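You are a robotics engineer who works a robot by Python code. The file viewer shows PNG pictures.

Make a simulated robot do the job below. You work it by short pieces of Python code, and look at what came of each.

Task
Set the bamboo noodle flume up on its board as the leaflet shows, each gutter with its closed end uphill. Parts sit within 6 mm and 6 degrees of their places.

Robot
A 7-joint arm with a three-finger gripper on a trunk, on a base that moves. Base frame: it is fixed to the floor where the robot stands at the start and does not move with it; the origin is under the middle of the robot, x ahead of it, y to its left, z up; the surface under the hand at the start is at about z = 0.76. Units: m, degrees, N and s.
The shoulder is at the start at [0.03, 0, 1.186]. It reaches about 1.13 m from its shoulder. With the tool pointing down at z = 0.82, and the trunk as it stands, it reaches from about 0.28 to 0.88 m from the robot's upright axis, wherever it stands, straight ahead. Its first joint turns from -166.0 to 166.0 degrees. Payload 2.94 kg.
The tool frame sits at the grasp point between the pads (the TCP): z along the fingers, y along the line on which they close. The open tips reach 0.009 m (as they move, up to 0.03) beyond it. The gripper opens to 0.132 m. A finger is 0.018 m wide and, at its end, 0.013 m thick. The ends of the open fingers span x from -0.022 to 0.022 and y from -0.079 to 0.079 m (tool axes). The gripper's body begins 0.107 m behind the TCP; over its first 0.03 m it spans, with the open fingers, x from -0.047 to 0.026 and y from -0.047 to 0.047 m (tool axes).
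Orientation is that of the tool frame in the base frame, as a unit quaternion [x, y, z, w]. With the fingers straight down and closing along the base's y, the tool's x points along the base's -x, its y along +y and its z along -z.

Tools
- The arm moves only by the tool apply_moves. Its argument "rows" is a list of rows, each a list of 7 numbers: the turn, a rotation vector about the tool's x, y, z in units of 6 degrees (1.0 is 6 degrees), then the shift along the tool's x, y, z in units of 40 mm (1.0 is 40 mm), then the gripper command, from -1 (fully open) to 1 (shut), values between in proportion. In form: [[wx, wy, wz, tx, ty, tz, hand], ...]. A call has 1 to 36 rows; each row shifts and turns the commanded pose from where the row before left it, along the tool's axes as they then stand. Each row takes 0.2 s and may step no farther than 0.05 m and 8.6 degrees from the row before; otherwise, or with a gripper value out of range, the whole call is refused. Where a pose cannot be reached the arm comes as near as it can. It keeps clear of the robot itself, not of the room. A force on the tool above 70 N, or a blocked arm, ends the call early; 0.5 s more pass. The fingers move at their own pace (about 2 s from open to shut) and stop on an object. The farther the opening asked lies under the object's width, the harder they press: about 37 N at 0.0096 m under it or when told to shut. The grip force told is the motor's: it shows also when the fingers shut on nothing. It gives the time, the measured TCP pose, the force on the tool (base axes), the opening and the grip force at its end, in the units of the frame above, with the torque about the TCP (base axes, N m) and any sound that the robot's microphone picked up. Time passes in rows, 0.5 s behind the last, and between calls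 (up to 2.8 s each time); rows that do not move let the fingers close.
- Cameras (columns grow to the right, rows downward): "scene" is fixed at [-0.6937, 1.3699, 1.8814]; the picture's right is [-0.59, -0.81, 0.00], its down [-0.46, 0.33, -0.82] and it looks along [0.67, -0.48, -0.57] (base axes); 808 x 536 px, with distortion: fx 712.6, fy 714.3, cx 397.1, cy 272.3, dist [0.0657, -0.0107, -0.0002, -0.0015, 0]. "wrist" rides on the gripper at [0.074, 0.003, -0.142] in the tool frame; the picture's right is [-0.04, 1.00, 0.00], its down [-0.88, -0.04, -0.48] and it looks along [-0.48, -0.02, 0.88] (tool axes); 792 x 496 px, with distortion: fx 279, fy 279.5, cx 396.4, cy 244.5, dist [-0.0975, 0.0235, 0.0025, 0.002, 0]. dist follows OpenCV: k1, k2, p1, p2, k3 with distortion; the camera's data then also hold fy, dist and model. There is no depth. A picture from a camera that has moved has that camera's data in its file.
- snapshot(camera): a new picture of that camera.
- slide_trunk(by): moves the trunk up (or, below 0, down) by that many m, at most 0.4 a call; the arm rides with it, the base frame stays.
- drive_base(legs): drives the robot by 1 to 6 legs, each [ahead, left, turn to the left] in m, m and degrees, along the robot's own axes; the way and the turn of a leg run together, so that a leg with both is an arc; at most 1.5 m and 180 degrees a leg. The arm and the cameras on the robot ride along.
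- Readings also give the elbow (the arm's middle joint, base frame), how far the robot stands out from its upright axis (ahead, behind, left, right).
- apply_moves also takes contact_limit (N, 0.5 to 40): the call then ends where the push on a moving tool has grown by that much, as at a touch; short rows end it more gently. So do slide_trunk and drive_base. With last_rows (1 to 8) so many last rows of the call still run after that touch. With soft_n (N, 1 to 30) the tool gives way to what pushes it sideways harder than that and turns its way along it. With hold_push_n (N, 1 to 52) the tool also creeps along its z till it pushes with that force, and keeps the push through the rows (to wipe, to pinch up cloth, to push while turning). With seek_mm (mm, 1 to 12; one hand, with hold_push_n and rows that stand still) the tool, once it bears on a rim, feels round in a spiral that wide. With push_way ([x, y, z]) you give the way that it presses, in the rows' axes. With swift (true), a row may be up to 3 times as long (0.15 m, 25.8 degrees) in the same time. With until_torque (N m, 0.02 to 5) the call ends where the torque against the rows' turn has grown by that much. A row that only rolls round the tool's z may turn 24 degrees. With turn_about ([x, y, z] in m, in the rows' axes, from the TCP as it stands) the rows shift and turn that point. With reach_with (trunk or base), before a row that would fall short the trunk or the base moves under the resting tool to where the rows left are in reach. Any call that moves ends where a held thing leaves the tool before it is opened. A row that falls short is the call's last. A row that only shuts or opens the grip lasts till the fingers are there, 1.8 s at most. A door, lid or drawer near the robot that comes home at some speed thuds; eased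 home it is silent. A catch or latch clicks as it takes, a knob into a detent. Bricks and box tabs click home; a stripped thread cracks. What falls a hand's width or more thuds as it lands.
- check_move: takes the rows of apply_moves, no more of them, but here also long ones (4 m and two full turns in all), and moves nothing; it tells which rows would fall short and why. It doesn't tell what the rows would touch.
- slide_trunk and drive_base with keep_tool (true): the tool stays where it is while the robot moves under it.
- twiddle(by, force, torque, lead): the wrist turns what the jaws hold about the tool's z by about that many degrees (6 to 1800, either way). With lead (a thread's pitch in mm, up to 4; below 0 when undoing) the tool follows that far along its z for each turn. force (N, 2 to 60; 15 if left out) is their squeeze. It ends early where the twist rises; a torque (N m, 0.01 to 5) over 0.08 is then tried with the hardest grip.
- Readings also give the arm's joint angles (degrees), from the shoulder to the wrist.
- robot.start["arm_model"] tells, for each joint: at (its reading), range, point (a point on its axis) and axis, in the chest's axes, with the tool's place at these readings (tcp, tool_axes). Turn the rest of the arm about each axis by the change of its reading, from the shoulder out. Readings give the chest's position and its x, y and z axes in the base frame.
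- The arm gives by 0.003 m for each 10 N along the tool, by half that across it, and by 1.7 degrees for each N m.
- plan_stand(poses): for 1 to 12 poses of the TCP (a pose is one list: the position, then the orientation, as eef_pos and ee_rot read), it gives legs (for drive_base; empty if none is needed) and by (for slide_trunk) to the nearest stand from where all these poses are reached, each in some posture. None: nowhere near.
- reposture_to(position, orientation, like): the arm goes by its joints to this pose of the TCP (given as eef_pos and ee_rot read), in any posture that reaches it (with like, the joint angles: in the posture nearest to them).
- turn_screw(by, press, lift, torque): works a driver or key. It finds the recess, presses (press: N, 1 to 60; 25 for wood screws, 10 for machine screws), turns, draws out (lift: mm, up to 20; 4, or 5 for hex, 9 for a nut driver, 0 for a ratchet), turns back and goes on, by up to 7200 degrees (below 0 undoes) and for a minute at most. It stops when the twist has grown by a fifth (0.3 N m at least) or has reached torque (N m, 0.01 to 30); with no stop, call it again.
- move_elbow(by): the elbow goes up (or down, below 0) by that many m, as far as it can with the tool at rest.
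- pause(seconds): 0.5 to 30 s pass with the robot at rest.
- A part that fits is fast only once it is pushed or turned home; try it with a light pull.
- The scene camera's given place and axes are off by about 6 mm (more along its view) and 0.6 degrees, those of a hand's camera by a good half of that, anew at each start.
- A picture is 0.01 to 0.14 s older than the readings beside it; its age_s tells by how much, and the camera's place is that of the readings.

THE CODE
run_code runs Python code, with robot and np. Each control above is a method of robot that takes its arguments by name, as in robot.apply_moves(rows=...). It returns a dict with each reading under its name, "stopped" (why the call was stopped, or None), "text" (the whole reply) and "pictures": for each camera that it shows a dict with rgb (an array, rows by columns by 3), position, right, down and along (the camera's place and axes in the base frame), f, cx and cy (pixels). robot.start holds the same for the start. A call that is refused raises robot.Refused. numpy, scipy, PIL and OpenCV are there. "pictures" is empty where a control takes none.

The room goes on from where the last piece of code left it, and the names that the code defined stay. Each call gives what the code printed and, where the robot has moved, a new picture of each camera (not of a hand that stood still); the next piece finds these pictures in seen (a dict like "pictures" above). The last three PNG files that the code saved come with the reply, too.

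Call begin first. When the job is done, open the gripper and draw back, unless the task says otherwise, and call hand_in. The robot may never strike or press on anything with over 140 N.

Request:
begin()

```text
The code runs in /workdir/runs/start0.
t: 0.0
eef_pos: [0.4831, 0.1194, 1.1274]
ee_rot: [0.0, 1.0, -0.001, -0.001]
contact_force: [0.3, 0.7, 1.1]
torque: [0.01, -0.01, 0.01]
grip_width: 0.1322
grasp_force: 0.0
joint angles: [-14.7, -4.5, 26.1, 103.6, 0.0, 54.7, 14.7]
elbow: [0.1307, 0.0274, 1.6022]
trunk travel left (down, up): [-0.25, 0.29]
robot x, y, heading: [-0.0029, -0.0, 0.3]
stands out: [0.543, 0.27, 0.299, 0.27]
chest position: [0.0042, 0.0022, 1.1842]
chest axes: [[1.0, 0.0, -0.0033], [0.0, 1.0, -0.0017], [0.0033, 0.0017, 1.0]]
at 0 s; pictures: scene, wrist
```

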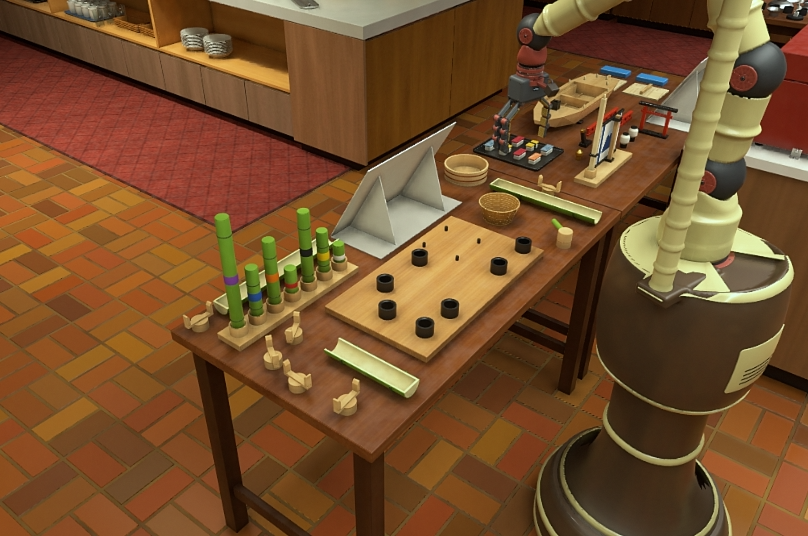

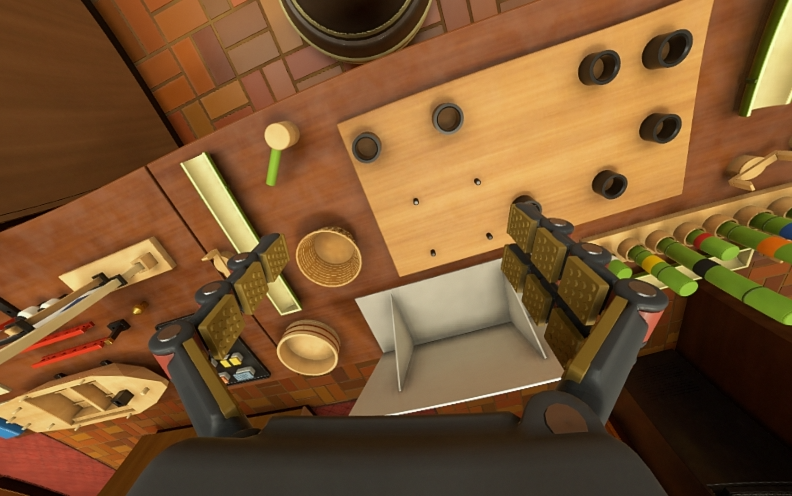

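```python
import numpy as np, cv2, json
from PIL import Image
print(robot.start.keys())
for k,v in robot.start.items():
    if k!='pictures': print(k, v)
for c,p in robot.start['pictures'].items():
    print(c, {k:v for k,v in p.items() if k!='rgb'})
im=robot.start['pictures']['scene']['rgb']
Image.fromarray(im[100:450,150:650]).resize((1500,1050),Image.LANCZOS).save('a.png')
im=robot.start['pictures']['wrist']['rgb']
Image.fromarray(im).resize((1584,992),Image.LANCZOS).save('b.png')
```

```text
dict_keys(['stopped', 'text', 't', 'eef_pos', 'ee_rot', 'contact_force', 'torque', 'grip_width', 'grasp_force', 'joint angles', 'elbow', 'trunk travel left (down, up)', 'robot x, y, heading', 'stands out', 'chest position', 'chest axes', 'pictures', 'arm_model'])
stopped None
text t: 0.0
eef_pos: [0.4831, 0.1194, 1.1274]
ee_rot: [0.0, 1.0, -0.001, -0.001]
contact_force: [0.3, 0.7, 1.1]
torque: [0.01, -0.01, 0.01]
grip_width: 0.1322
grasp_force: 0.0
joint angles: [-14.7, -4.5, 26.1, 103.6, 0.0, 54.7, 14.7]
elbow: [0.1307, 0.0274, 1.6022]
trunk travel left (down, up): [-0.25, 0.29]
robot x, y, heading: [-0.0029, -0.0, 0.3]
stands out: [0.543, 0.27, 0.299, 0.27]
chest position: [0.0042, 0.0022, 1.1842]
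chest axes: [[1.0, 0.0, -0.0033], [0.0, 1.0, -0.0017], [0.0033, 0.0017, 1.0]]
t 0.0
eef_pos [0.4831, 0.1194, 1.1274]
ee_rot [0.0, 1.0, -0.001, -0.001]
contact_force [0.3, 0.7, 1.1]
torque [0.01, -0.01, 0.01]
grip_width 0.1322
grasp_force 0.0
joint angles [-14.7, -4.5, 26.1, 103.6, 0.0, 54.7, 14.7]
elbow [0.1307, 0.0274, 1.6022]
trunk travel left (down, up) [-0.25, 0.29]
robot x, y, heading [-0.0029, -0.0, 0.3]
stands out [0.543, 0.27, 0.299, 0.27]
chest position [0.0042, 0.0022, 1.1842]
chest axes [[1.0, 0.0, -0.0033], [0.0, 1.0, -0.0017], [0.0033, 0.0017, 1.0]]
arm_model {'at': [-14.75, -4.51, 26.11, 103.57, 0.01, 54.69, 14.74], 'range': [[-164.0, 164.0], [-84.0, 118.0], [-26.0, 95.0], [2.0, 147.0], [-164.0, 164.0], [-115.0, 115.0], [-172.0, 172.0]], 'point': [[0.0267, -0.0017, -0.1768], [0.0261, -0.002, 0.0012], [0.0083, -0.0069, 0.224], [0.1247, 0.0236, 0.417], [0.2524, 0.0572, 0.3754], [0.4748, 0.1159, 0.2145], [0.4752, 0.1161, 0.1445]], 'axis': [[0.0033, 0.0017, -1.0], [-0.2545, 0.9671, 0.0008], [-0.2545, 0.9671, 0.0008], [-0.2545, 0.9671, 0.0008], [0.7924, 0.209, -0.5731], [-0.2545, 0.9671, 0.0009], [0.0056, 0.0024, -1.0]], 'slides': [False, False, False, False, False, False, False], 'tcp': [0.4763, 0.1165, -0.0535], 'tool_axes': [[-1.0, 0.0, -0.0056], [0.0, 1.0, 0.0024], [0.0056, 0.0024, -1.0]]}
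scene {'position': array([-0.6937,  1.3699,  1.8814]), 'right': array([-0.5868, -0.8097,  0.    ]), 'down': array([-0.4604,  0.3336, -0.8226]), 'along': array([ 0.6661, -0.4827, -0.5686]), 'f': 712.6, 'cx': 397.1, 'cy': 272.3, 'fy': 714.3, 'dist': array([ 0.0657, -0.0107, -0.0002, -0.0015,  0.    ]), 'model': 'radial', 'age_s': 0.085}
wrist {'position': array([0.4105, 0.1252, 1.269 ]), 'right': array([ 0.0443,  0.999 , -0.002 ]), 'down': array([ 0.8786, -0.0381,  0.476 ]), 'along': array([ 0.4754, -0.0229, -0.8795]), 'f': 279.0, 'cx': 396.4, 'cy': 244.5, 'fy': 279.5, 'dist': array([-0.0975,  0.0235,  0.0025,  0.002 ,  0.    ]), 'model': 'radial', 'age_s': 0.101}
at 0 s; pictures: a.png, b.png
```

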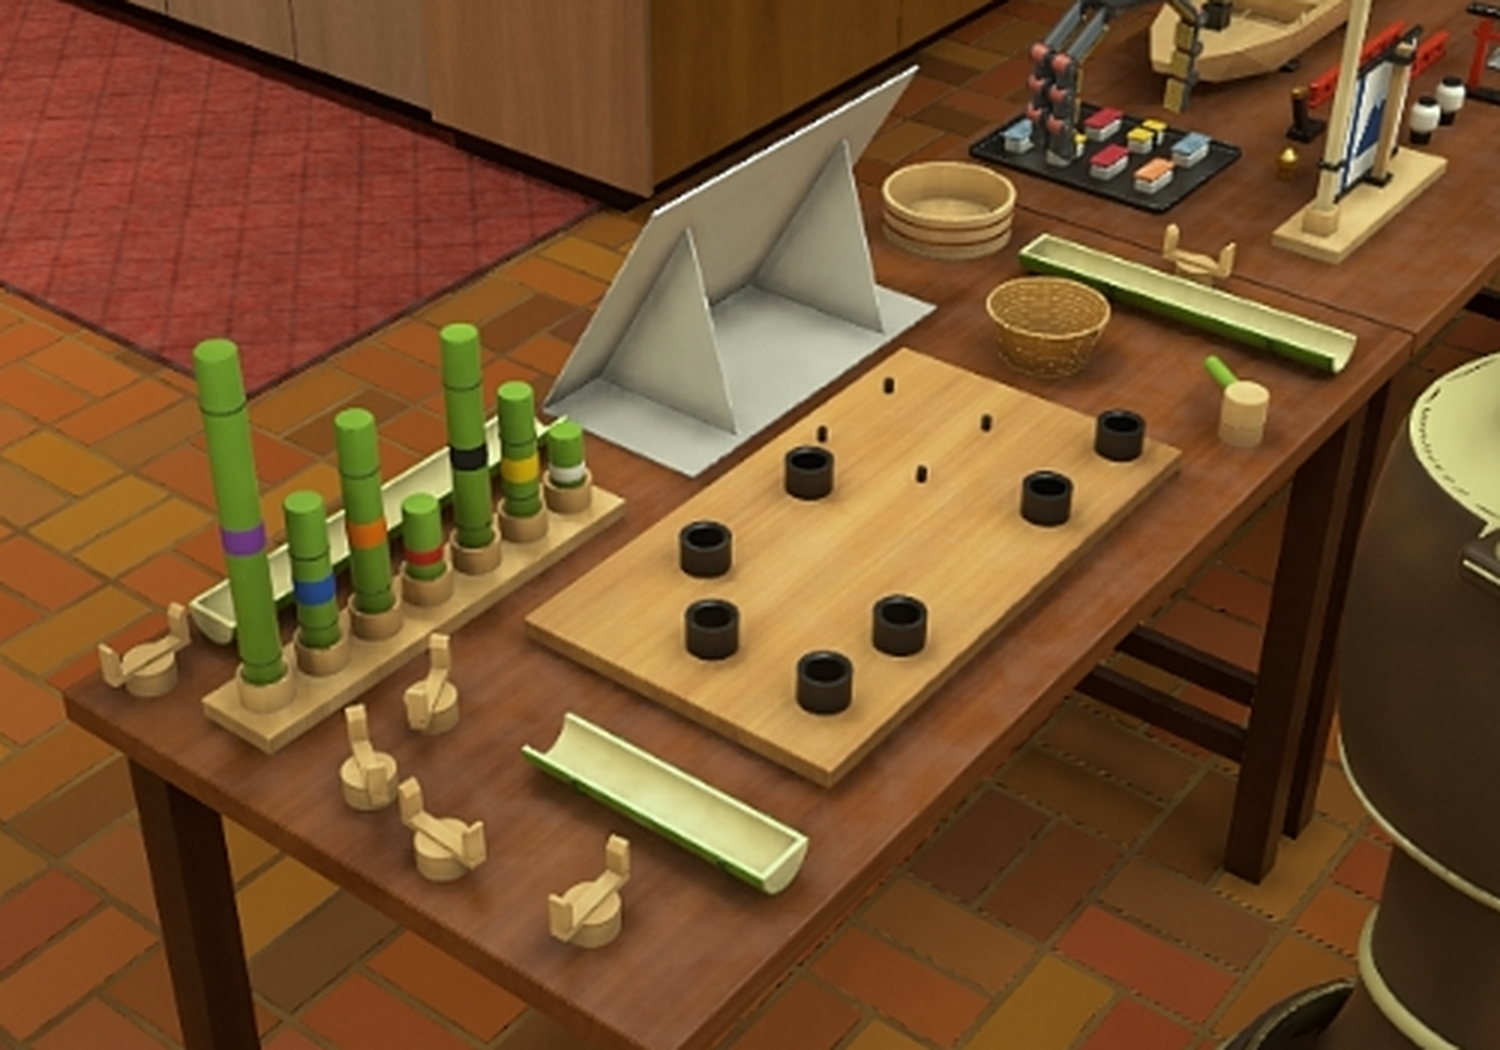

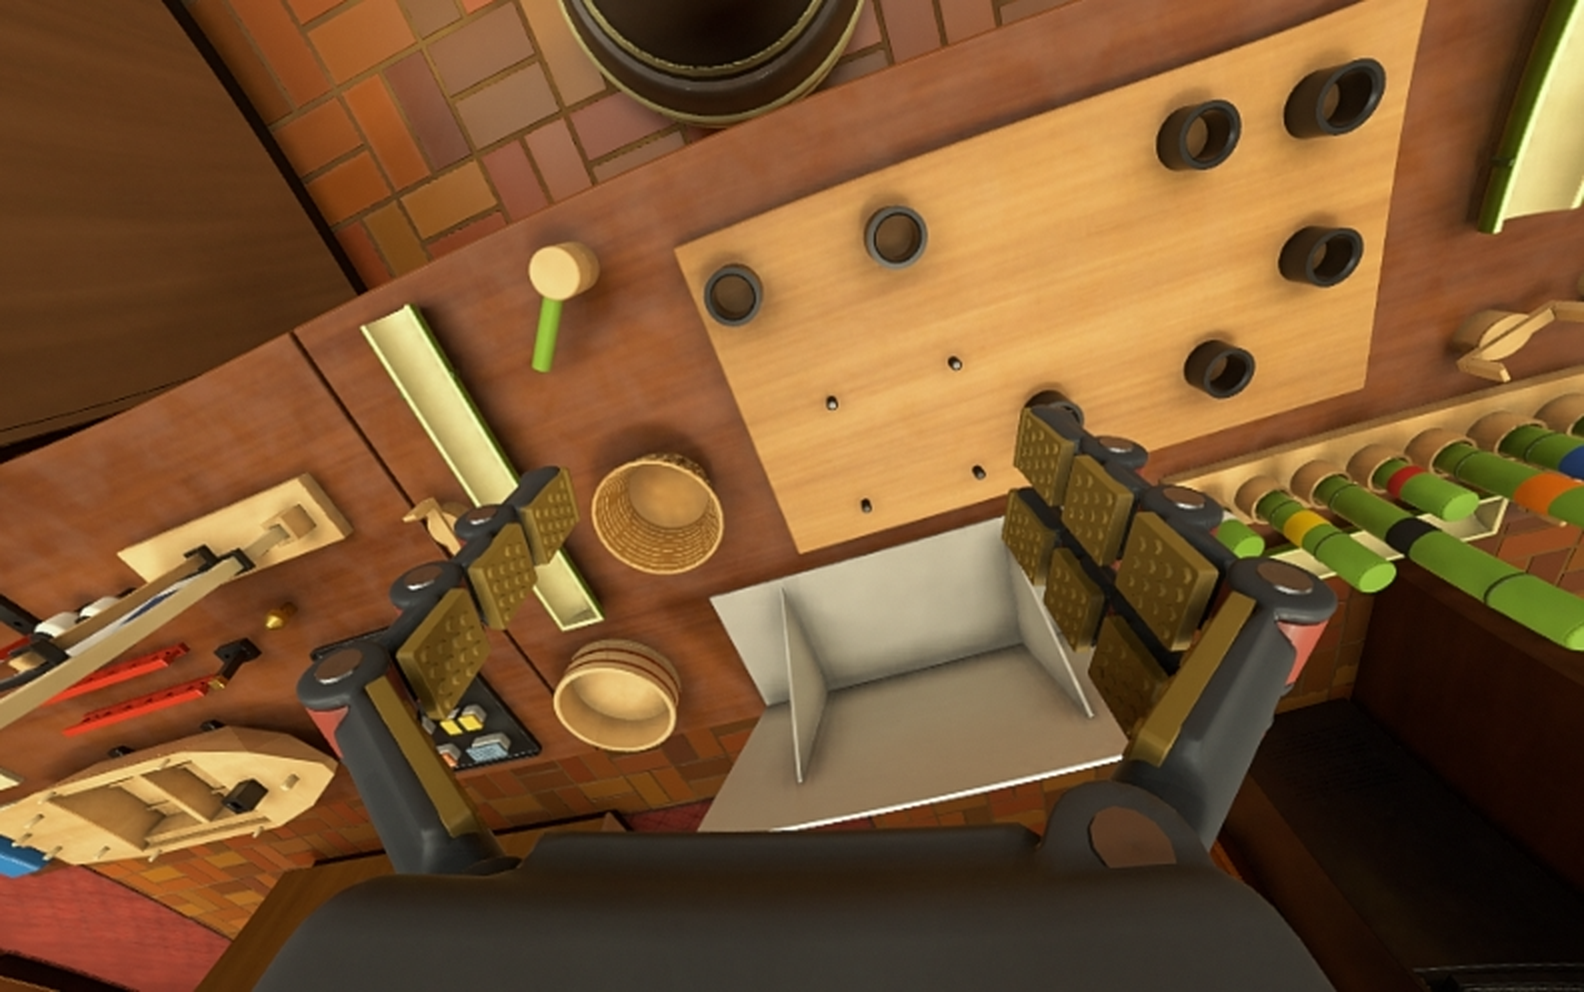

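```python
from scipy.spatial.transform import Rotation as Rot
def Kof(p): return np.array([[p['f'],0,p['cx']],[0,p.get('fy',p['f']),p['cy']],[0,0,1.]])
def Rof(p): return np.array([p['right'],p['down'],p['along']],float)
def ray(p,uv):
    uv=np.array(uv,float).reshape(-1,1,2)
    n=cv2.undistortPointsIter(uv,Kof(p),np.array(p['dist'],float),None,None,(cv2.TERM_CRITERIA_COUNT|cv2.TERM_CRITERIA_EPS,100,1e-9)).reshape(-1,2)
    d=np.c_[n,np.ones(len(n))]@Rof(p)
    return d/np.linalg.norm(d,axis=1,keepdims=True)
def onz(p,uv,z):
    d=ray(p,uv); o=np.array(p['position'])
    r=o+d*((z-o[2])/d[:,2:3])
    return r[0] if len(r)==1 else r
def proj(p,P):
    P=np.array(P,float).reshape(-1,3)
    c=(P-np.array(p['position']))@Rof(p).T
    x=c[:,0]/c[:,2]; y=c[:,1]/c[:,2]
    k1,k2,p1,p2,k3=p['dist']; r2=x*x+y*y
    s=1+k1*r2+k2*r2**2+k3*r2**3
    xd=x*s+2*p1*x*y+p2*(r2+2*x*x); yd=y*s+p1*(r2+2*y*y)+2*p2*x*y
    uv=np.c_[p['f']*xd+p['cx'],p.get('fy',p['f'])*yd+p['cy']]
    uv[(c[:,2]<=0)]=-1e4
    return uv
def tri(obs):
    A=np.zeros((3,3));b=np.zeros(3)
    for p,uv in obs:
        d=ray(p,uv)[0];M=np.eye(3)-np.outer(d,d);A+=M;b+=M@np.array(p['position'])
    X=np.linalg.solve(A,b)
    return X,[np.round(proj(p,X)[0]-np.array(uv),1) for p,uv in obs]
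def ortho(p,z,x0,x1,y0,y1,res=0.001,grid=0.05):
    # up = +x, left = +y
    xs=np.arange(x1,x0,-res); ys=np.arange(y1,y0,-res)
    X,Y=np.meshgrid(xs,ys,indexing='ij')
    uv=proj(p,np.c_[X.ravel(),Y.ravel(),np.full(X.size,z)]).astype(np.float32)
    im=cv2.remap(p['rgb'],uv[:,0].reshape(X.shape),uv[:,1].reshape(X.shape),cv2.INTER_CUBIC)
    im=np.ascontiguousarray(im)
    if grid:
        for x in np.arange(np.ceil(x0/grid)*grid,x1,grid):
            r=int(round((x1-x)/res)); cv2.line(im,(0,r),(12,r),(0,255,255),1); cv2.putText(im,'%.2f'%x,(14,r+4),0,0.4,(0,255,255),1)
            for y in np.arange(np.ceil(y0/grid)*grid,y1,grid):
                c=int(round((y1-y)/res)); cv2.drawMarker(im,(c,r),(0,255,255),0,5,1)
        for y in np.arange(np.ceil(y0/grid)*grid,y1,grid):
            c=int(round((y1-y)/res)); cv2.putText(im,'%.2f'%y,(c-14,12),0,0.4,(0,255,255),1)
    return im
def save(im,name): Image.fromarray(im).save(name)
def crop(p,x0,y0,x1,y1,s,name,ticks=20):
    im=cv2.resize(p['rgb'][y0:y1,x0:x1],None,fx=s,fy=s,interpolation=cv2.INTER_CUBIC)
    if ticks:
        for x in range((x0//ticks+1)*ticks,x1,ticks):
            c=int((x-x0+0.5)*s); cv2.line(im,(c,0),(c,8),(0,255,255),1); cv2.putText(im,str(x),(c-12,20),0,0.4,(0,255,255),1)
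        for y in range((y0//ticks+1)*ticks,y1,ticks):
            c=int((y-y0+0.5)*s); cv2.line(im,(0,c),(8,c),(0,255,255),1); cv2.putText(im,str(y),(10,c+4),0,0.4,(0,255,255),1)
    if name: save(im,name)
    return im
S0=robot.start['pictures']['scene'];W0=robot.start['pictures']['wrist']
save(ortho(S0,0.76,0.1,1.1,-0.5,1.1,0.001,0.1),'a.png')
save(ortho(W0,0.76,0.1,1.1,-0.5,1.1,0.001,0.1),'b.png')
def sc(x,y): return (150+x/3-0.33,100+y/3-0.33)
def wr(x,y): return (x/2-0.25,y/2-0.25)
for n,a,b in [('board c1',sc(1181,452),wr(675,248)),('board c2',sc(905,348),wr(800,553)),('board c3',sc(526,620),wr(1364,388)),
  ('leaf top R',sc(917,67),wr(680,850)),('leaf top L',sc(655,212),wr(1120,760)),('leaf base',sc(936,307),wr(710,598)),('sock',sc(1120,421),wr(733,296))]:
    print(n,tri([(S0,a),(W0,b)]))
```

```text
board c1 (array([0.44649511, 0.02514318, 0.77373491]), [array([0.8, 0. ]), array([1.1, 1. ])])
board c2 (array([0.75364071, 0.11560957, 0.77521818]), [array([-0.3, -0.2]), array([-0.3, -0.5])])
board c3 (array([0.58316535, 0.67205685, 0.77995006]), [array([-0.4, -0.4]), array([-0.4, -0.7])])
leaf top R (array([0.88113   , 0.0085108 , 1.01404885]), [array([-0.4, -1.5]), array([ 0.3, -3.1])])
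leaf top L (array([0.82226049, 0.37485301, 0.98325109]), [array([-0.9, -2.1]), array([-1.2, -4.2])])
leaf base (array([0.83077992, 0.00653698, 0.75217573]), [array([-0.1, -0. ]), array([-0.1, -0.2])])
sock (array([0.48338465, 0.0739809 , 0.80737381]), [array([0.8, 0.2]), array([1., 1.])])
at 0 s; pictures: a.png, b.png
```

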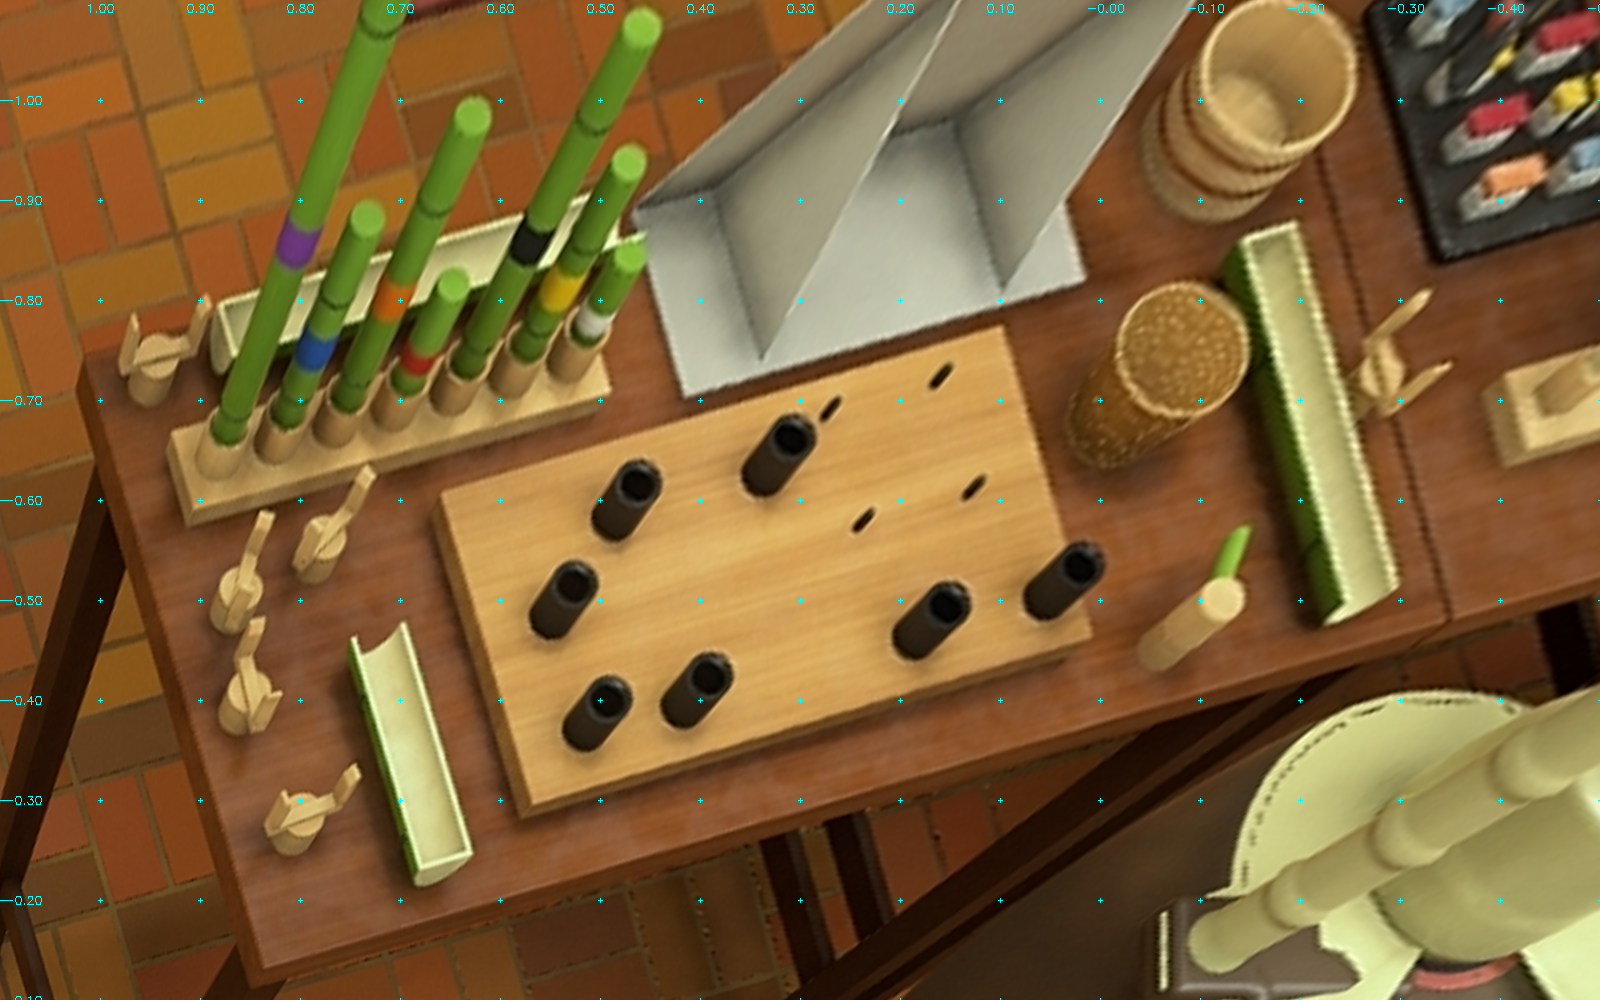

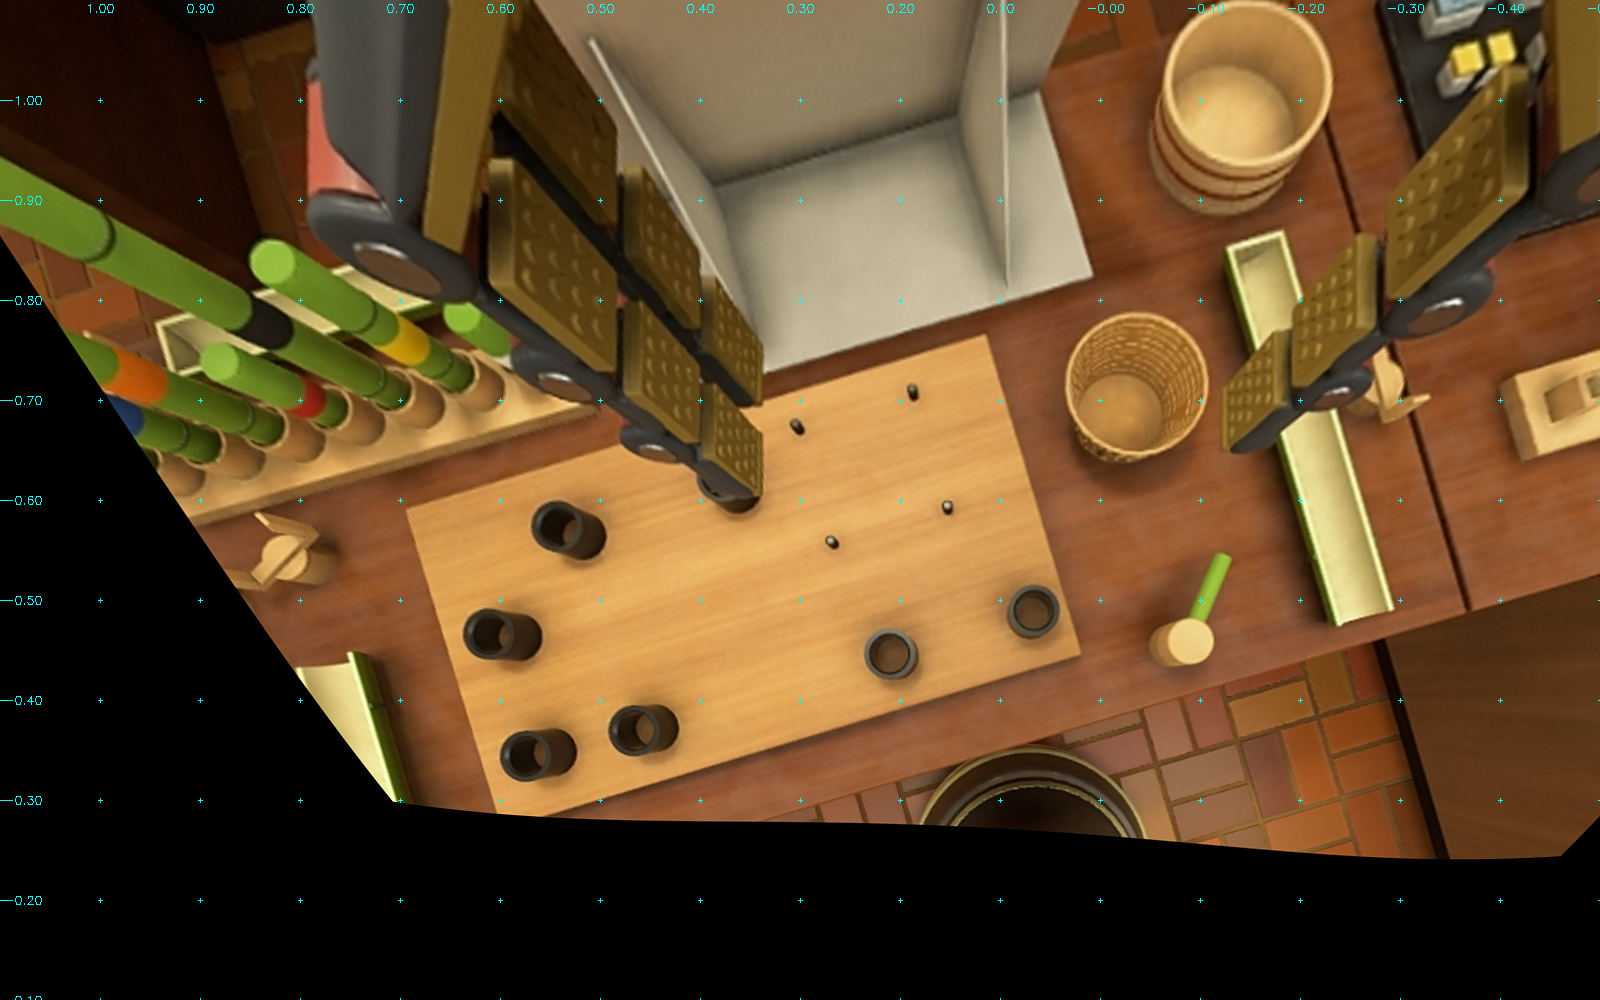

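```python
save(ortho(S0,0.0,-0.8,3.4,-2.2,2.6,0.004,0.5),'a.png')
cur=dict(robot.start)
def upd(r):
    global cur
    cur={**cur,**{k:v for k,v in r.items()}}
    return r
def P(): return np.array(cur['eef_pos'],float)
def Rt(): return Rot.from_quat(cur['ee_rot'])
def hand(w): return float(np.clip(1-w/0.066,-1,1))
GR=[-1.0]
def mkrows(p0,R0,wps,g,step=0.03,astep=6.0):
    rows=[];p=np.array(p0,float);R=R0
    for (p1,R1) in wps:
        p1=np.array(p1,float)
        rv=(R.inv()*R1).as_rotvec()
        n=int(max(1,np.ceil(np.linalg.norm(p1-p)/step),np.ceil(np.degrees(np.linalg.norm(rv))/astep)))
        dp=(p1-p)/n; dR=Rot.from_rotvec(rv/n)
        for i in range(n):
            rows.append([float(v) for v in list(np.degrees(rv/n)/6)+list(R.inv().apply(dp)/0.04)+[g]])
            R=R*dR
        p=p1;R=R1
    return rows
def Rdown(yaw,tilt=0,roll=0):
    # yaw 0: tool x along -x (camera on robot side), closing along y. tilt>0: fingers swing toward the tool's -x (away from camera side)
    return Rot.from_euler('z',yaw,degrees=True)*Rot.from_quat([0,1,0,0])*Rot.from_euler('y',-tilt,degrees=True)*Rot.from_euler('x',roll,degrees=True)
def check(wps,step=0.3,astep=45):
    rows=mkrows(P(),Rt(),wps,GR[0],step,astep)
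    return robot.check_move(rows=rows)['text']
print(Rdown(0,20).apply([0,0,1]))
TH=16.4
U=np.array([np.cos(np.radians(TH)),np.sin(np.radians(TH)),0]);V=np.array([-U[1],U[0],0]);Z=np.array([0,0,1.])
def T(u,v,z): return u*U+v*V+z*Z
def toT(p): p=np.array(p);return np.array([p@U,p@V,p[...,2]]).T
for u in (0.85,0.88,0.92,0.96):
  for tl in (0,-10,-20):
    q=Rdown(TH+180,tl)
    print(u,tl,robot.plan_stand(poses=[list(T(u,0,1.05))+list(q.as_quat())])['text'])
```

```text
[ 0.34202014  0.         -0.93969262]
0.85 0 legs: [[0.15, 0.15, 0.0]]
by: 0.1
0.85 -10 legs: [[0.15, -0.075, 0.0]]
by: 0.0
0.85 -20 legs: [[0.075, 0.075, 0.0]]
by: 0.0
0.88 0 legs: [[0.15, 0.15, 0.0]]
by: 0.1
0.88 -10 legs: [[0.15, -0.075, 0.0]]
by: 0.1
0.88 -20 legs: [[0.15, 0.0, 0.0]]
by: 0.0
0.92 0 legs: [[0.225, 0.15, 0.0]]
by: 0.1
0.92 -10 legs: [[0.15, 0.15, 0.0]]
by: 0.1
0.92 -20 legs: [[0.15, 0.0, 0.0]]
by: 0.0
0.96 0 legs: [[0.225, 0.15, 0.0], [0.0, 0.0, 15.0]]
by: 0.1
0.96 -10 legs: [[0.225, 0.0, 0.0]]
by: 0.1
0.96 -20 legs: [[0.15, 0.0, 0.0]]
by: 0.1
at 0 s; pictures: scene, wrist, a.png
```

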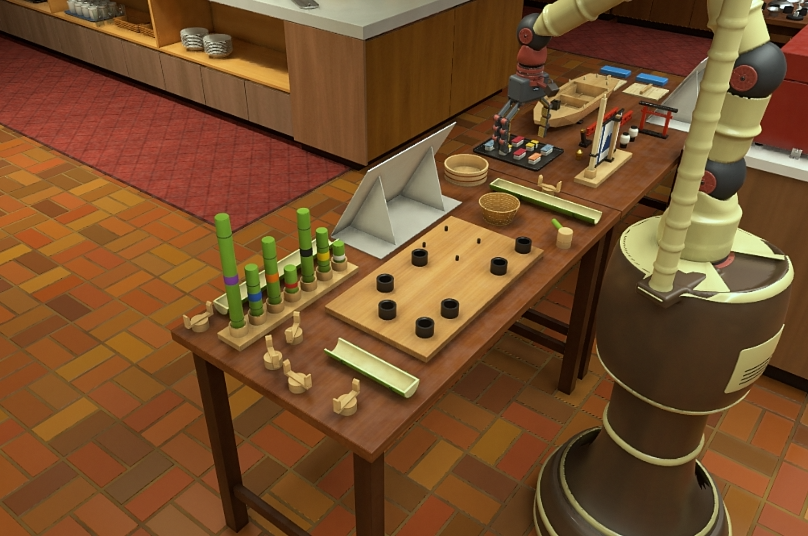

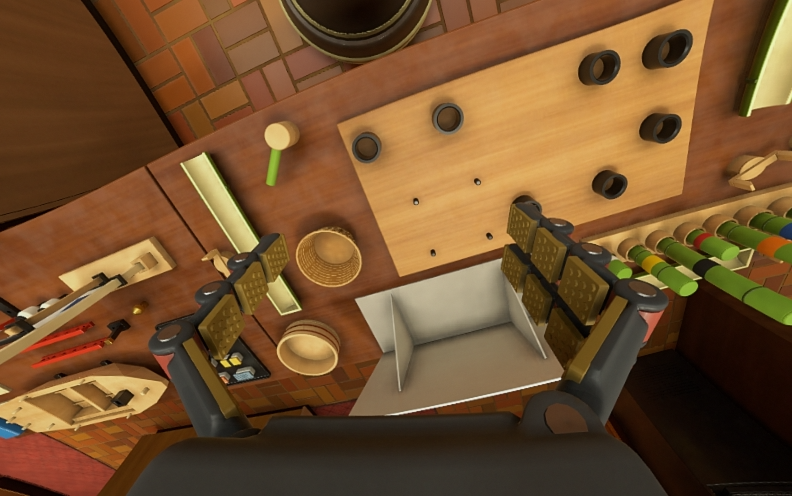

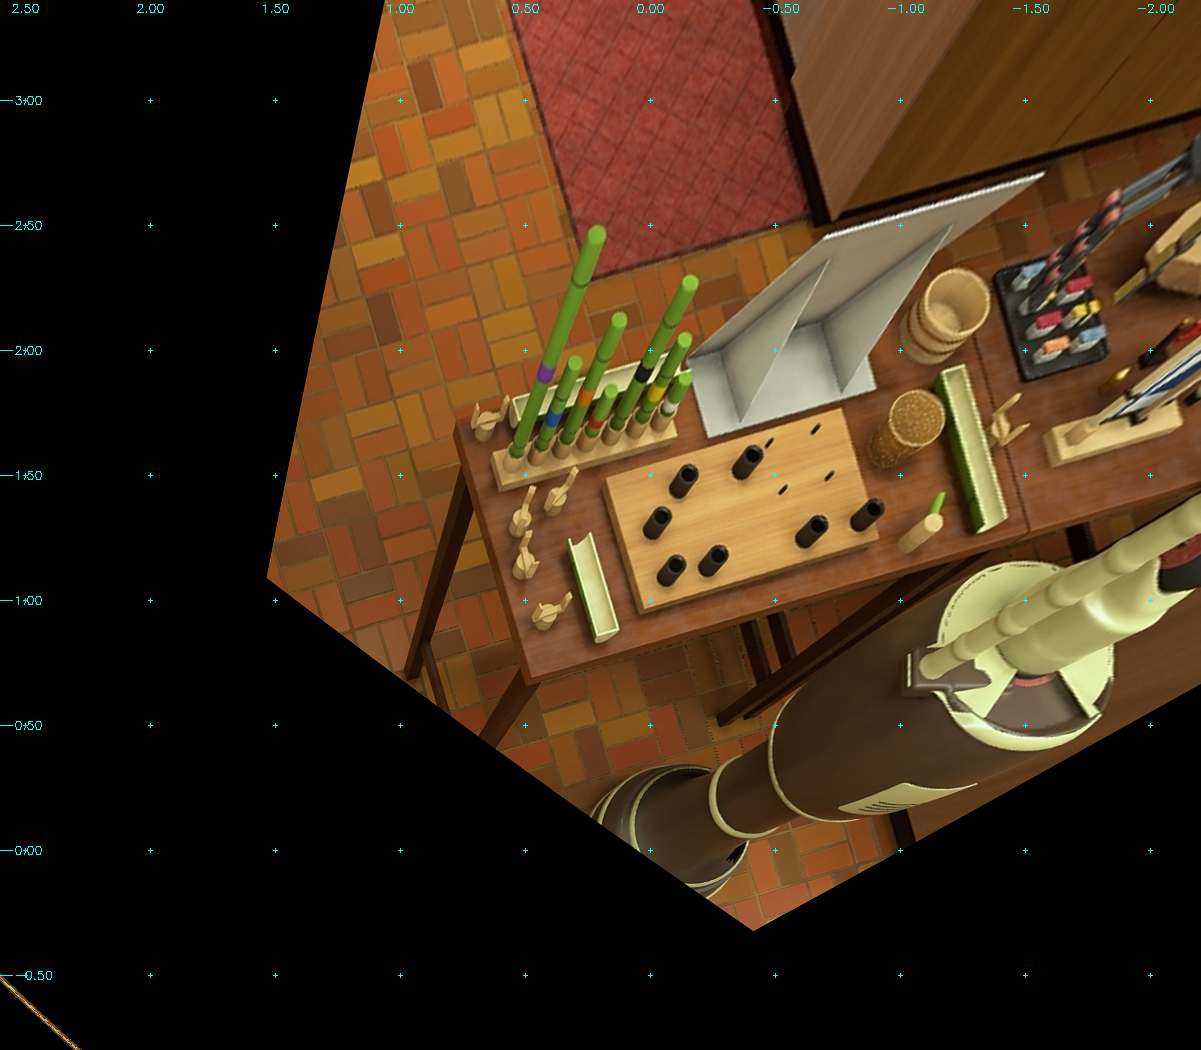

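```python
def brief(r):
    print('pos',r['eef_pos'],'T',np.round(toT(r['eef_pos']),4),'F',r['contact_force'],'tq',r['torque'],'w',r['grip_width'],'gf',r['grasp_force'],'J',r['joint angles'],'stop',r['stopped'])
def run(rows,**kw):
    r=None
    for i in range(0,len(rows),36):
        r=upd(robot.apply_moves(rows=rows[i:i+36],**kw))
        if r['stopped']: print('STOPPED',r['stopped']); break
    return r
def go(p=None,R=None,via=(),step=0.03,astep=6.0,fix=0,quiet=False,**kw):
    p=P() if p is None else np.array(p,float); R=Rt() if R is None else R
    r=run(mkrows(P(),Rt(),list(via)+[(p,R)],GR[0],step,astep),**kw)
    for i in range(fix):
        if r['stopped']: break
        e=np.linalg.norm(P()-p); ea=np.degrees((Rt().inv()*R).magnitude())
        if e<0.0004 and ea<0.2: break
        r=run(mkrows(P(),Rt(),[(p,R)],GR[0],step,astep),**kw)
    e=np.linalg.norm(P()-p); ea=np.degrees((Rt().inv()*R).magnitude())
    if not quiet or e>0.003 or ea>1: brief(r); print('   err mm %.1f deg %.2f'%(e*1000,ea))
    return r
def snap(c='wrist'):
    return robot.snapshot(camera=c)['pictures'][c]
print(check([(np.array([0.40,0.25,1.25]),Rdown(80,35))]))
r=go([0.40,0.25,1.25],Rdown(80,35))
print(r['text'])
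w=snap(); save(cv2.resize(w['rgb'][::-1,::-1],None,fx=1.6,fy=1.6,interpolation=cv2.INTER_CUBIC),'a.png')
```

```text
every row is in reach
pos [0.3984, 0.2491, 1.2526] T [0.4525 0.1265 1.2526] F [-0.1, -0.3, -0.1] tq [-0.01, -0.03, -0.01] w 0.1322 gf 0.1 J [-15.7, -25.1, 28.9, 111.1, 39.1, 55.1, -84.4] stop None
   err mm 3.2 deg 0.13
t: 4.2
eef_pos: [0.3984, 0.2491, 1.2526]
ee_rot: [-0.613, 0.73, 0.194, 0.231]
contact_force: [-0.1, -0.3, -0.1]
torque: [-0.01, -0.03, -0.01]
grip_width: 0.1322
grasp_force: 0.1
joint angles: [-15.7, -25.1, 28.9, 111.1, 39.1, 55.1, -84.4]
elbow: [-0.0077, -0.0128, 1.6066]
joints allow a turn about the tool's z of: [260.0, -90.0]
trunk travel left (down, up): [-0.25, 0.29]
robot x, y, heading: [-0.0029, -0.0, 0.3]
stands out: [0.483, 0.27, 0.298, 0.27]
chest position: [0.0014, 0.0026, 1.1846]
chest axes: [[1.0, 0.0, -0.0019], [0.0, 1.0, -0.0015], [0.0019, 0.0015, 1.0]]
at 4 s; pictures: scene, wrist, a.png
```

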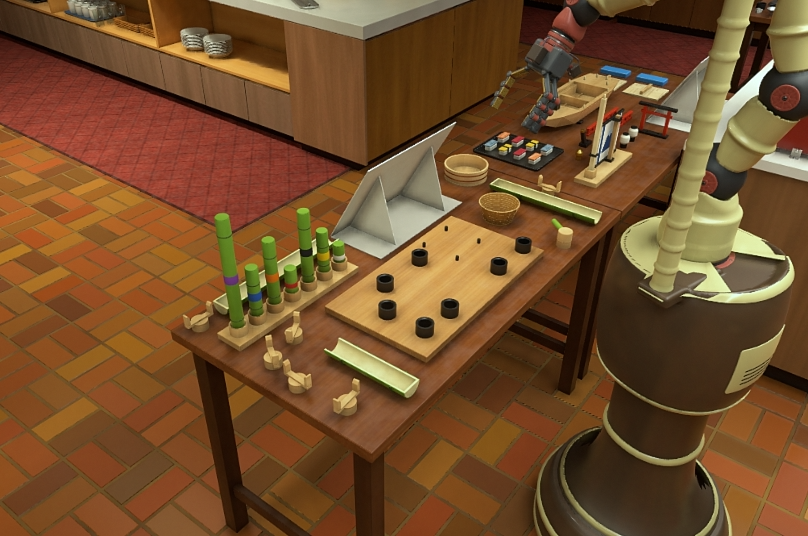

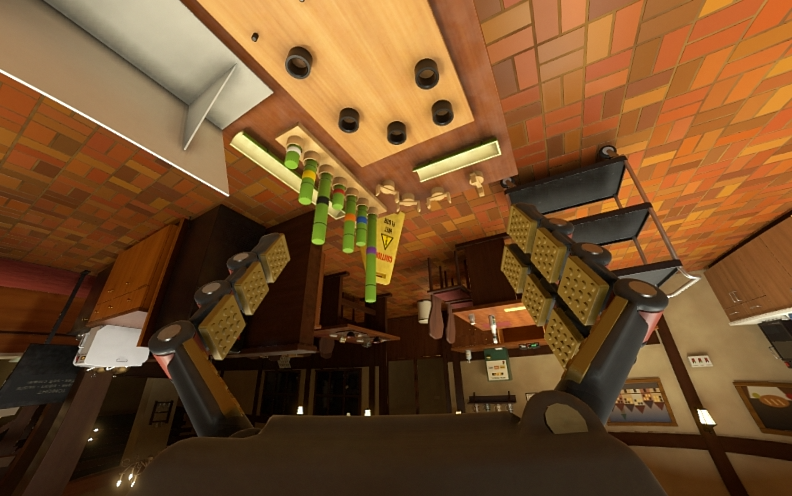

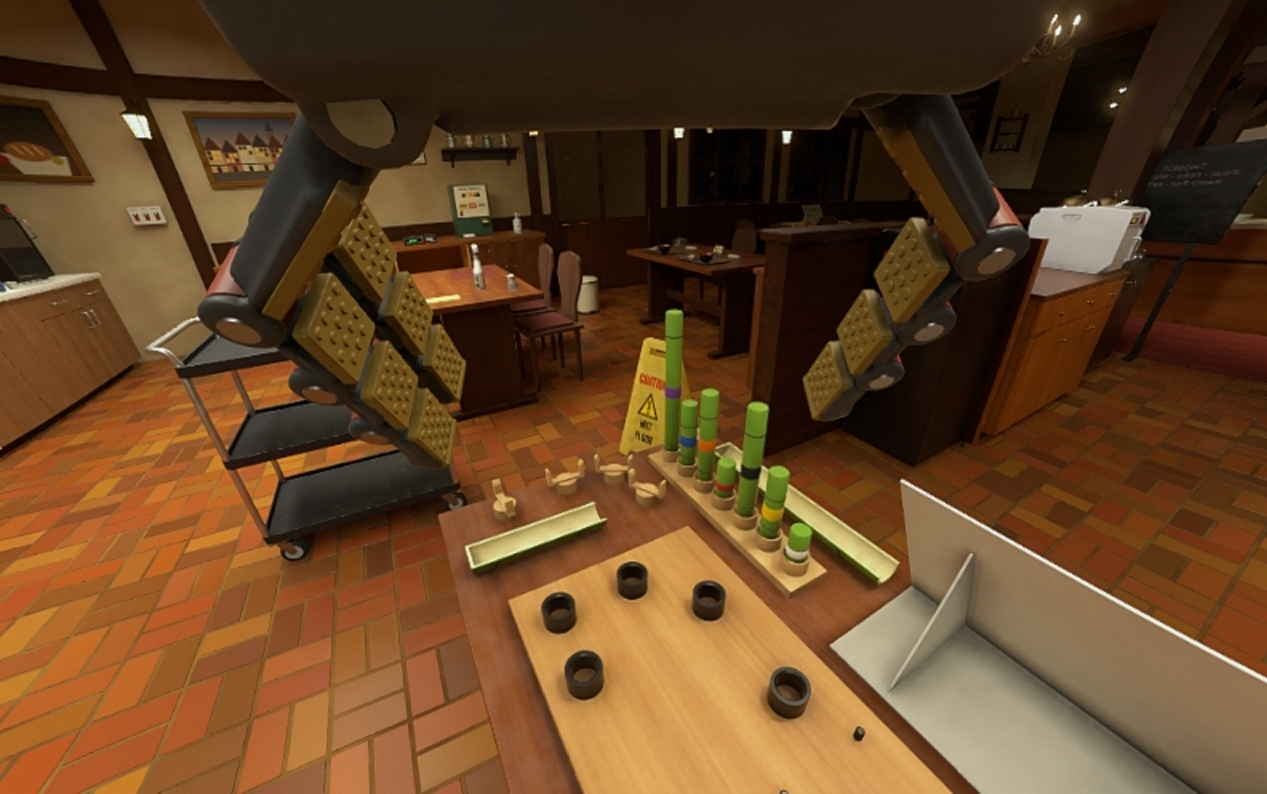

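```python
def orthoT(p,z,u0,u1,v0,v1,res=0.001,grid=0.05,maxr=1.75):
    us=np.arange(u1,u0,-res); vs=np.arange(v1,v0,-res)
    X,Y=np.meshgrid(us,vs,indexing='ij')
    Pw=X.reshape(-1,1)*U+Y.reshape(-1,1)*V+z*Z
    uv=proj(p,Pw).astype(np.float32)
    im=np.ascontiguousarray(cv2.remap(p['rgb'],uv[:,0].reshape(X.shape),uv[:,1].reshape(X.shape),cv2.INTER_CUBIC))
    if grid:
        fm='%.2f' if grid>=0.01 else '%.3f'
        for x in np.arange(np.ceil(u0/grid)*grid,u1,grid):
            r=int(round((u1-x)/res)); cv2.putText(im,fm%x,(2,r+4),0,0.4,(0,255,255),1)
            for y in np.arange(np.ceil(v0/grid)*grid,v1,grid):
                c=int(round((v1-y)/res)); cv2.drawMarker(im,(c,r),(0,255,255),0,5,1)
        for y in np.arange(np.ceil(v0/grid)*grid,v1,grid):
            c=int(round((v1-y)/res)); cv2.putText(im,fm%y,(c-14,12),0,0.4,(0,255,255),1)
    return im
W1=w
save(orthoT(W1,0,-1,3,-0.5,3.5,0.004,0.25),'a.png')
```

```text
at 4 s; pictures: a.png
```

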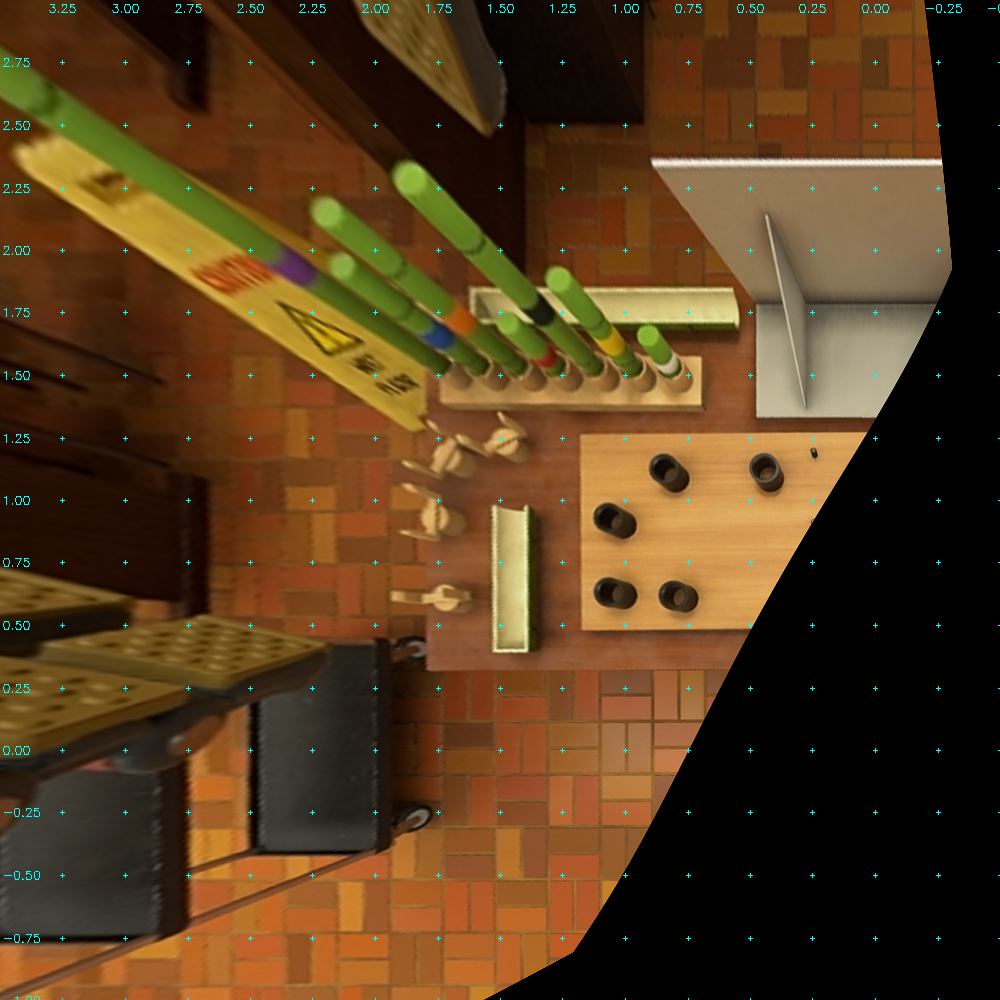

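```python
def base(): 
    x,y,h=cur['robot x, y, heading']; return np.array([x,y,0.]),h
def drive_to(u,v,hT=None,**kw):
    p,h=base()
    d=T(u,v,0)-p
    dl=Rot.from_euler('z',-h,degrees=True).apply(d)
    legs=[]
    if np.linalg.norm(dl)>0.003: legs.append([float(dl[0]),float(dl[1]),0])
    if hT is not None:
        dh=(hT+TH-h+180)%360-180
        if abs(dh)>0.5: legs.append([0,0,float(dh)])
    r=upd(robot.drive_base(legs=legs,**kw))
    p,h=base(); print('base T',np.round(toT(p),3),'hT',round(h-TH,1),'stop',r['stopped'])
    return r
def flipsave(w,name,s=1.6): save(cv2.resize(w['rgb'][::-1,::-1],None,fx=s,fy=s,interpolation=cv2.INTER_CUBIC),name)
go([0.42,0.05,1.27],Rdown(10,25))
drive_to(0,0,0)
r=drive_to(0,1.15,0)
print(r['text'])
w=snap(); flipsave(w,'a.png'); save(orthoT(w,0,-0.5,3,-0.5,2.8,0.004,0.25),'b.png')
```

```text
pos [0.4216, 0.0505, 1.2696] T [ 0.4187 -0.0706  1.2696] F [-0.8, -0.3, -0.2] tq [0.04, 0.0, 0.01] w 0.1322 gf 0.0 J [-6.0, -32.8, 21.2, 119.7, 2.3, 46.9, -5.2] stop None
   err mm 1.7 deg 0.06
base T [0.    0.002 0.   ] hT 0.0 stop None
base T [0.007 1.162 0.   ] hT -0.6 stop None
t: 14.9
eef_pos: [0.0714, 1.2744, 1.2689]
ee_rot: [-0.218, 0.952, 0.046, 0.211]
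contact_force: [0.9, 0.5, 0.6]
torque: [-0.04, 0.03, -0.03]
grip_width: 0.1322
grasp_force: 0.1
joint angles: [-5.9, -32.9, 21.1, 119.7, 2.3, 47.0, -5.5]
elbow: [-0.4109, 1.0734, 1.6007]
trunk travel left (down, up): [-0.25, 0.29]
robot x, y, heading: [-0.3218, 1.1168, 15.8]
stands out: [0.447, 0.282, 0.299, 0.27]
chest position: [-0.3189, 1.114, 1.1846]
chest axes: [[0.9629, 0.27, -0.0012], [-0.27, 0.9629, -0.002], [0.0007, 0.0023, 1.0]]
at 15 s; pictures: scene, wrist, a.png, b.png
```

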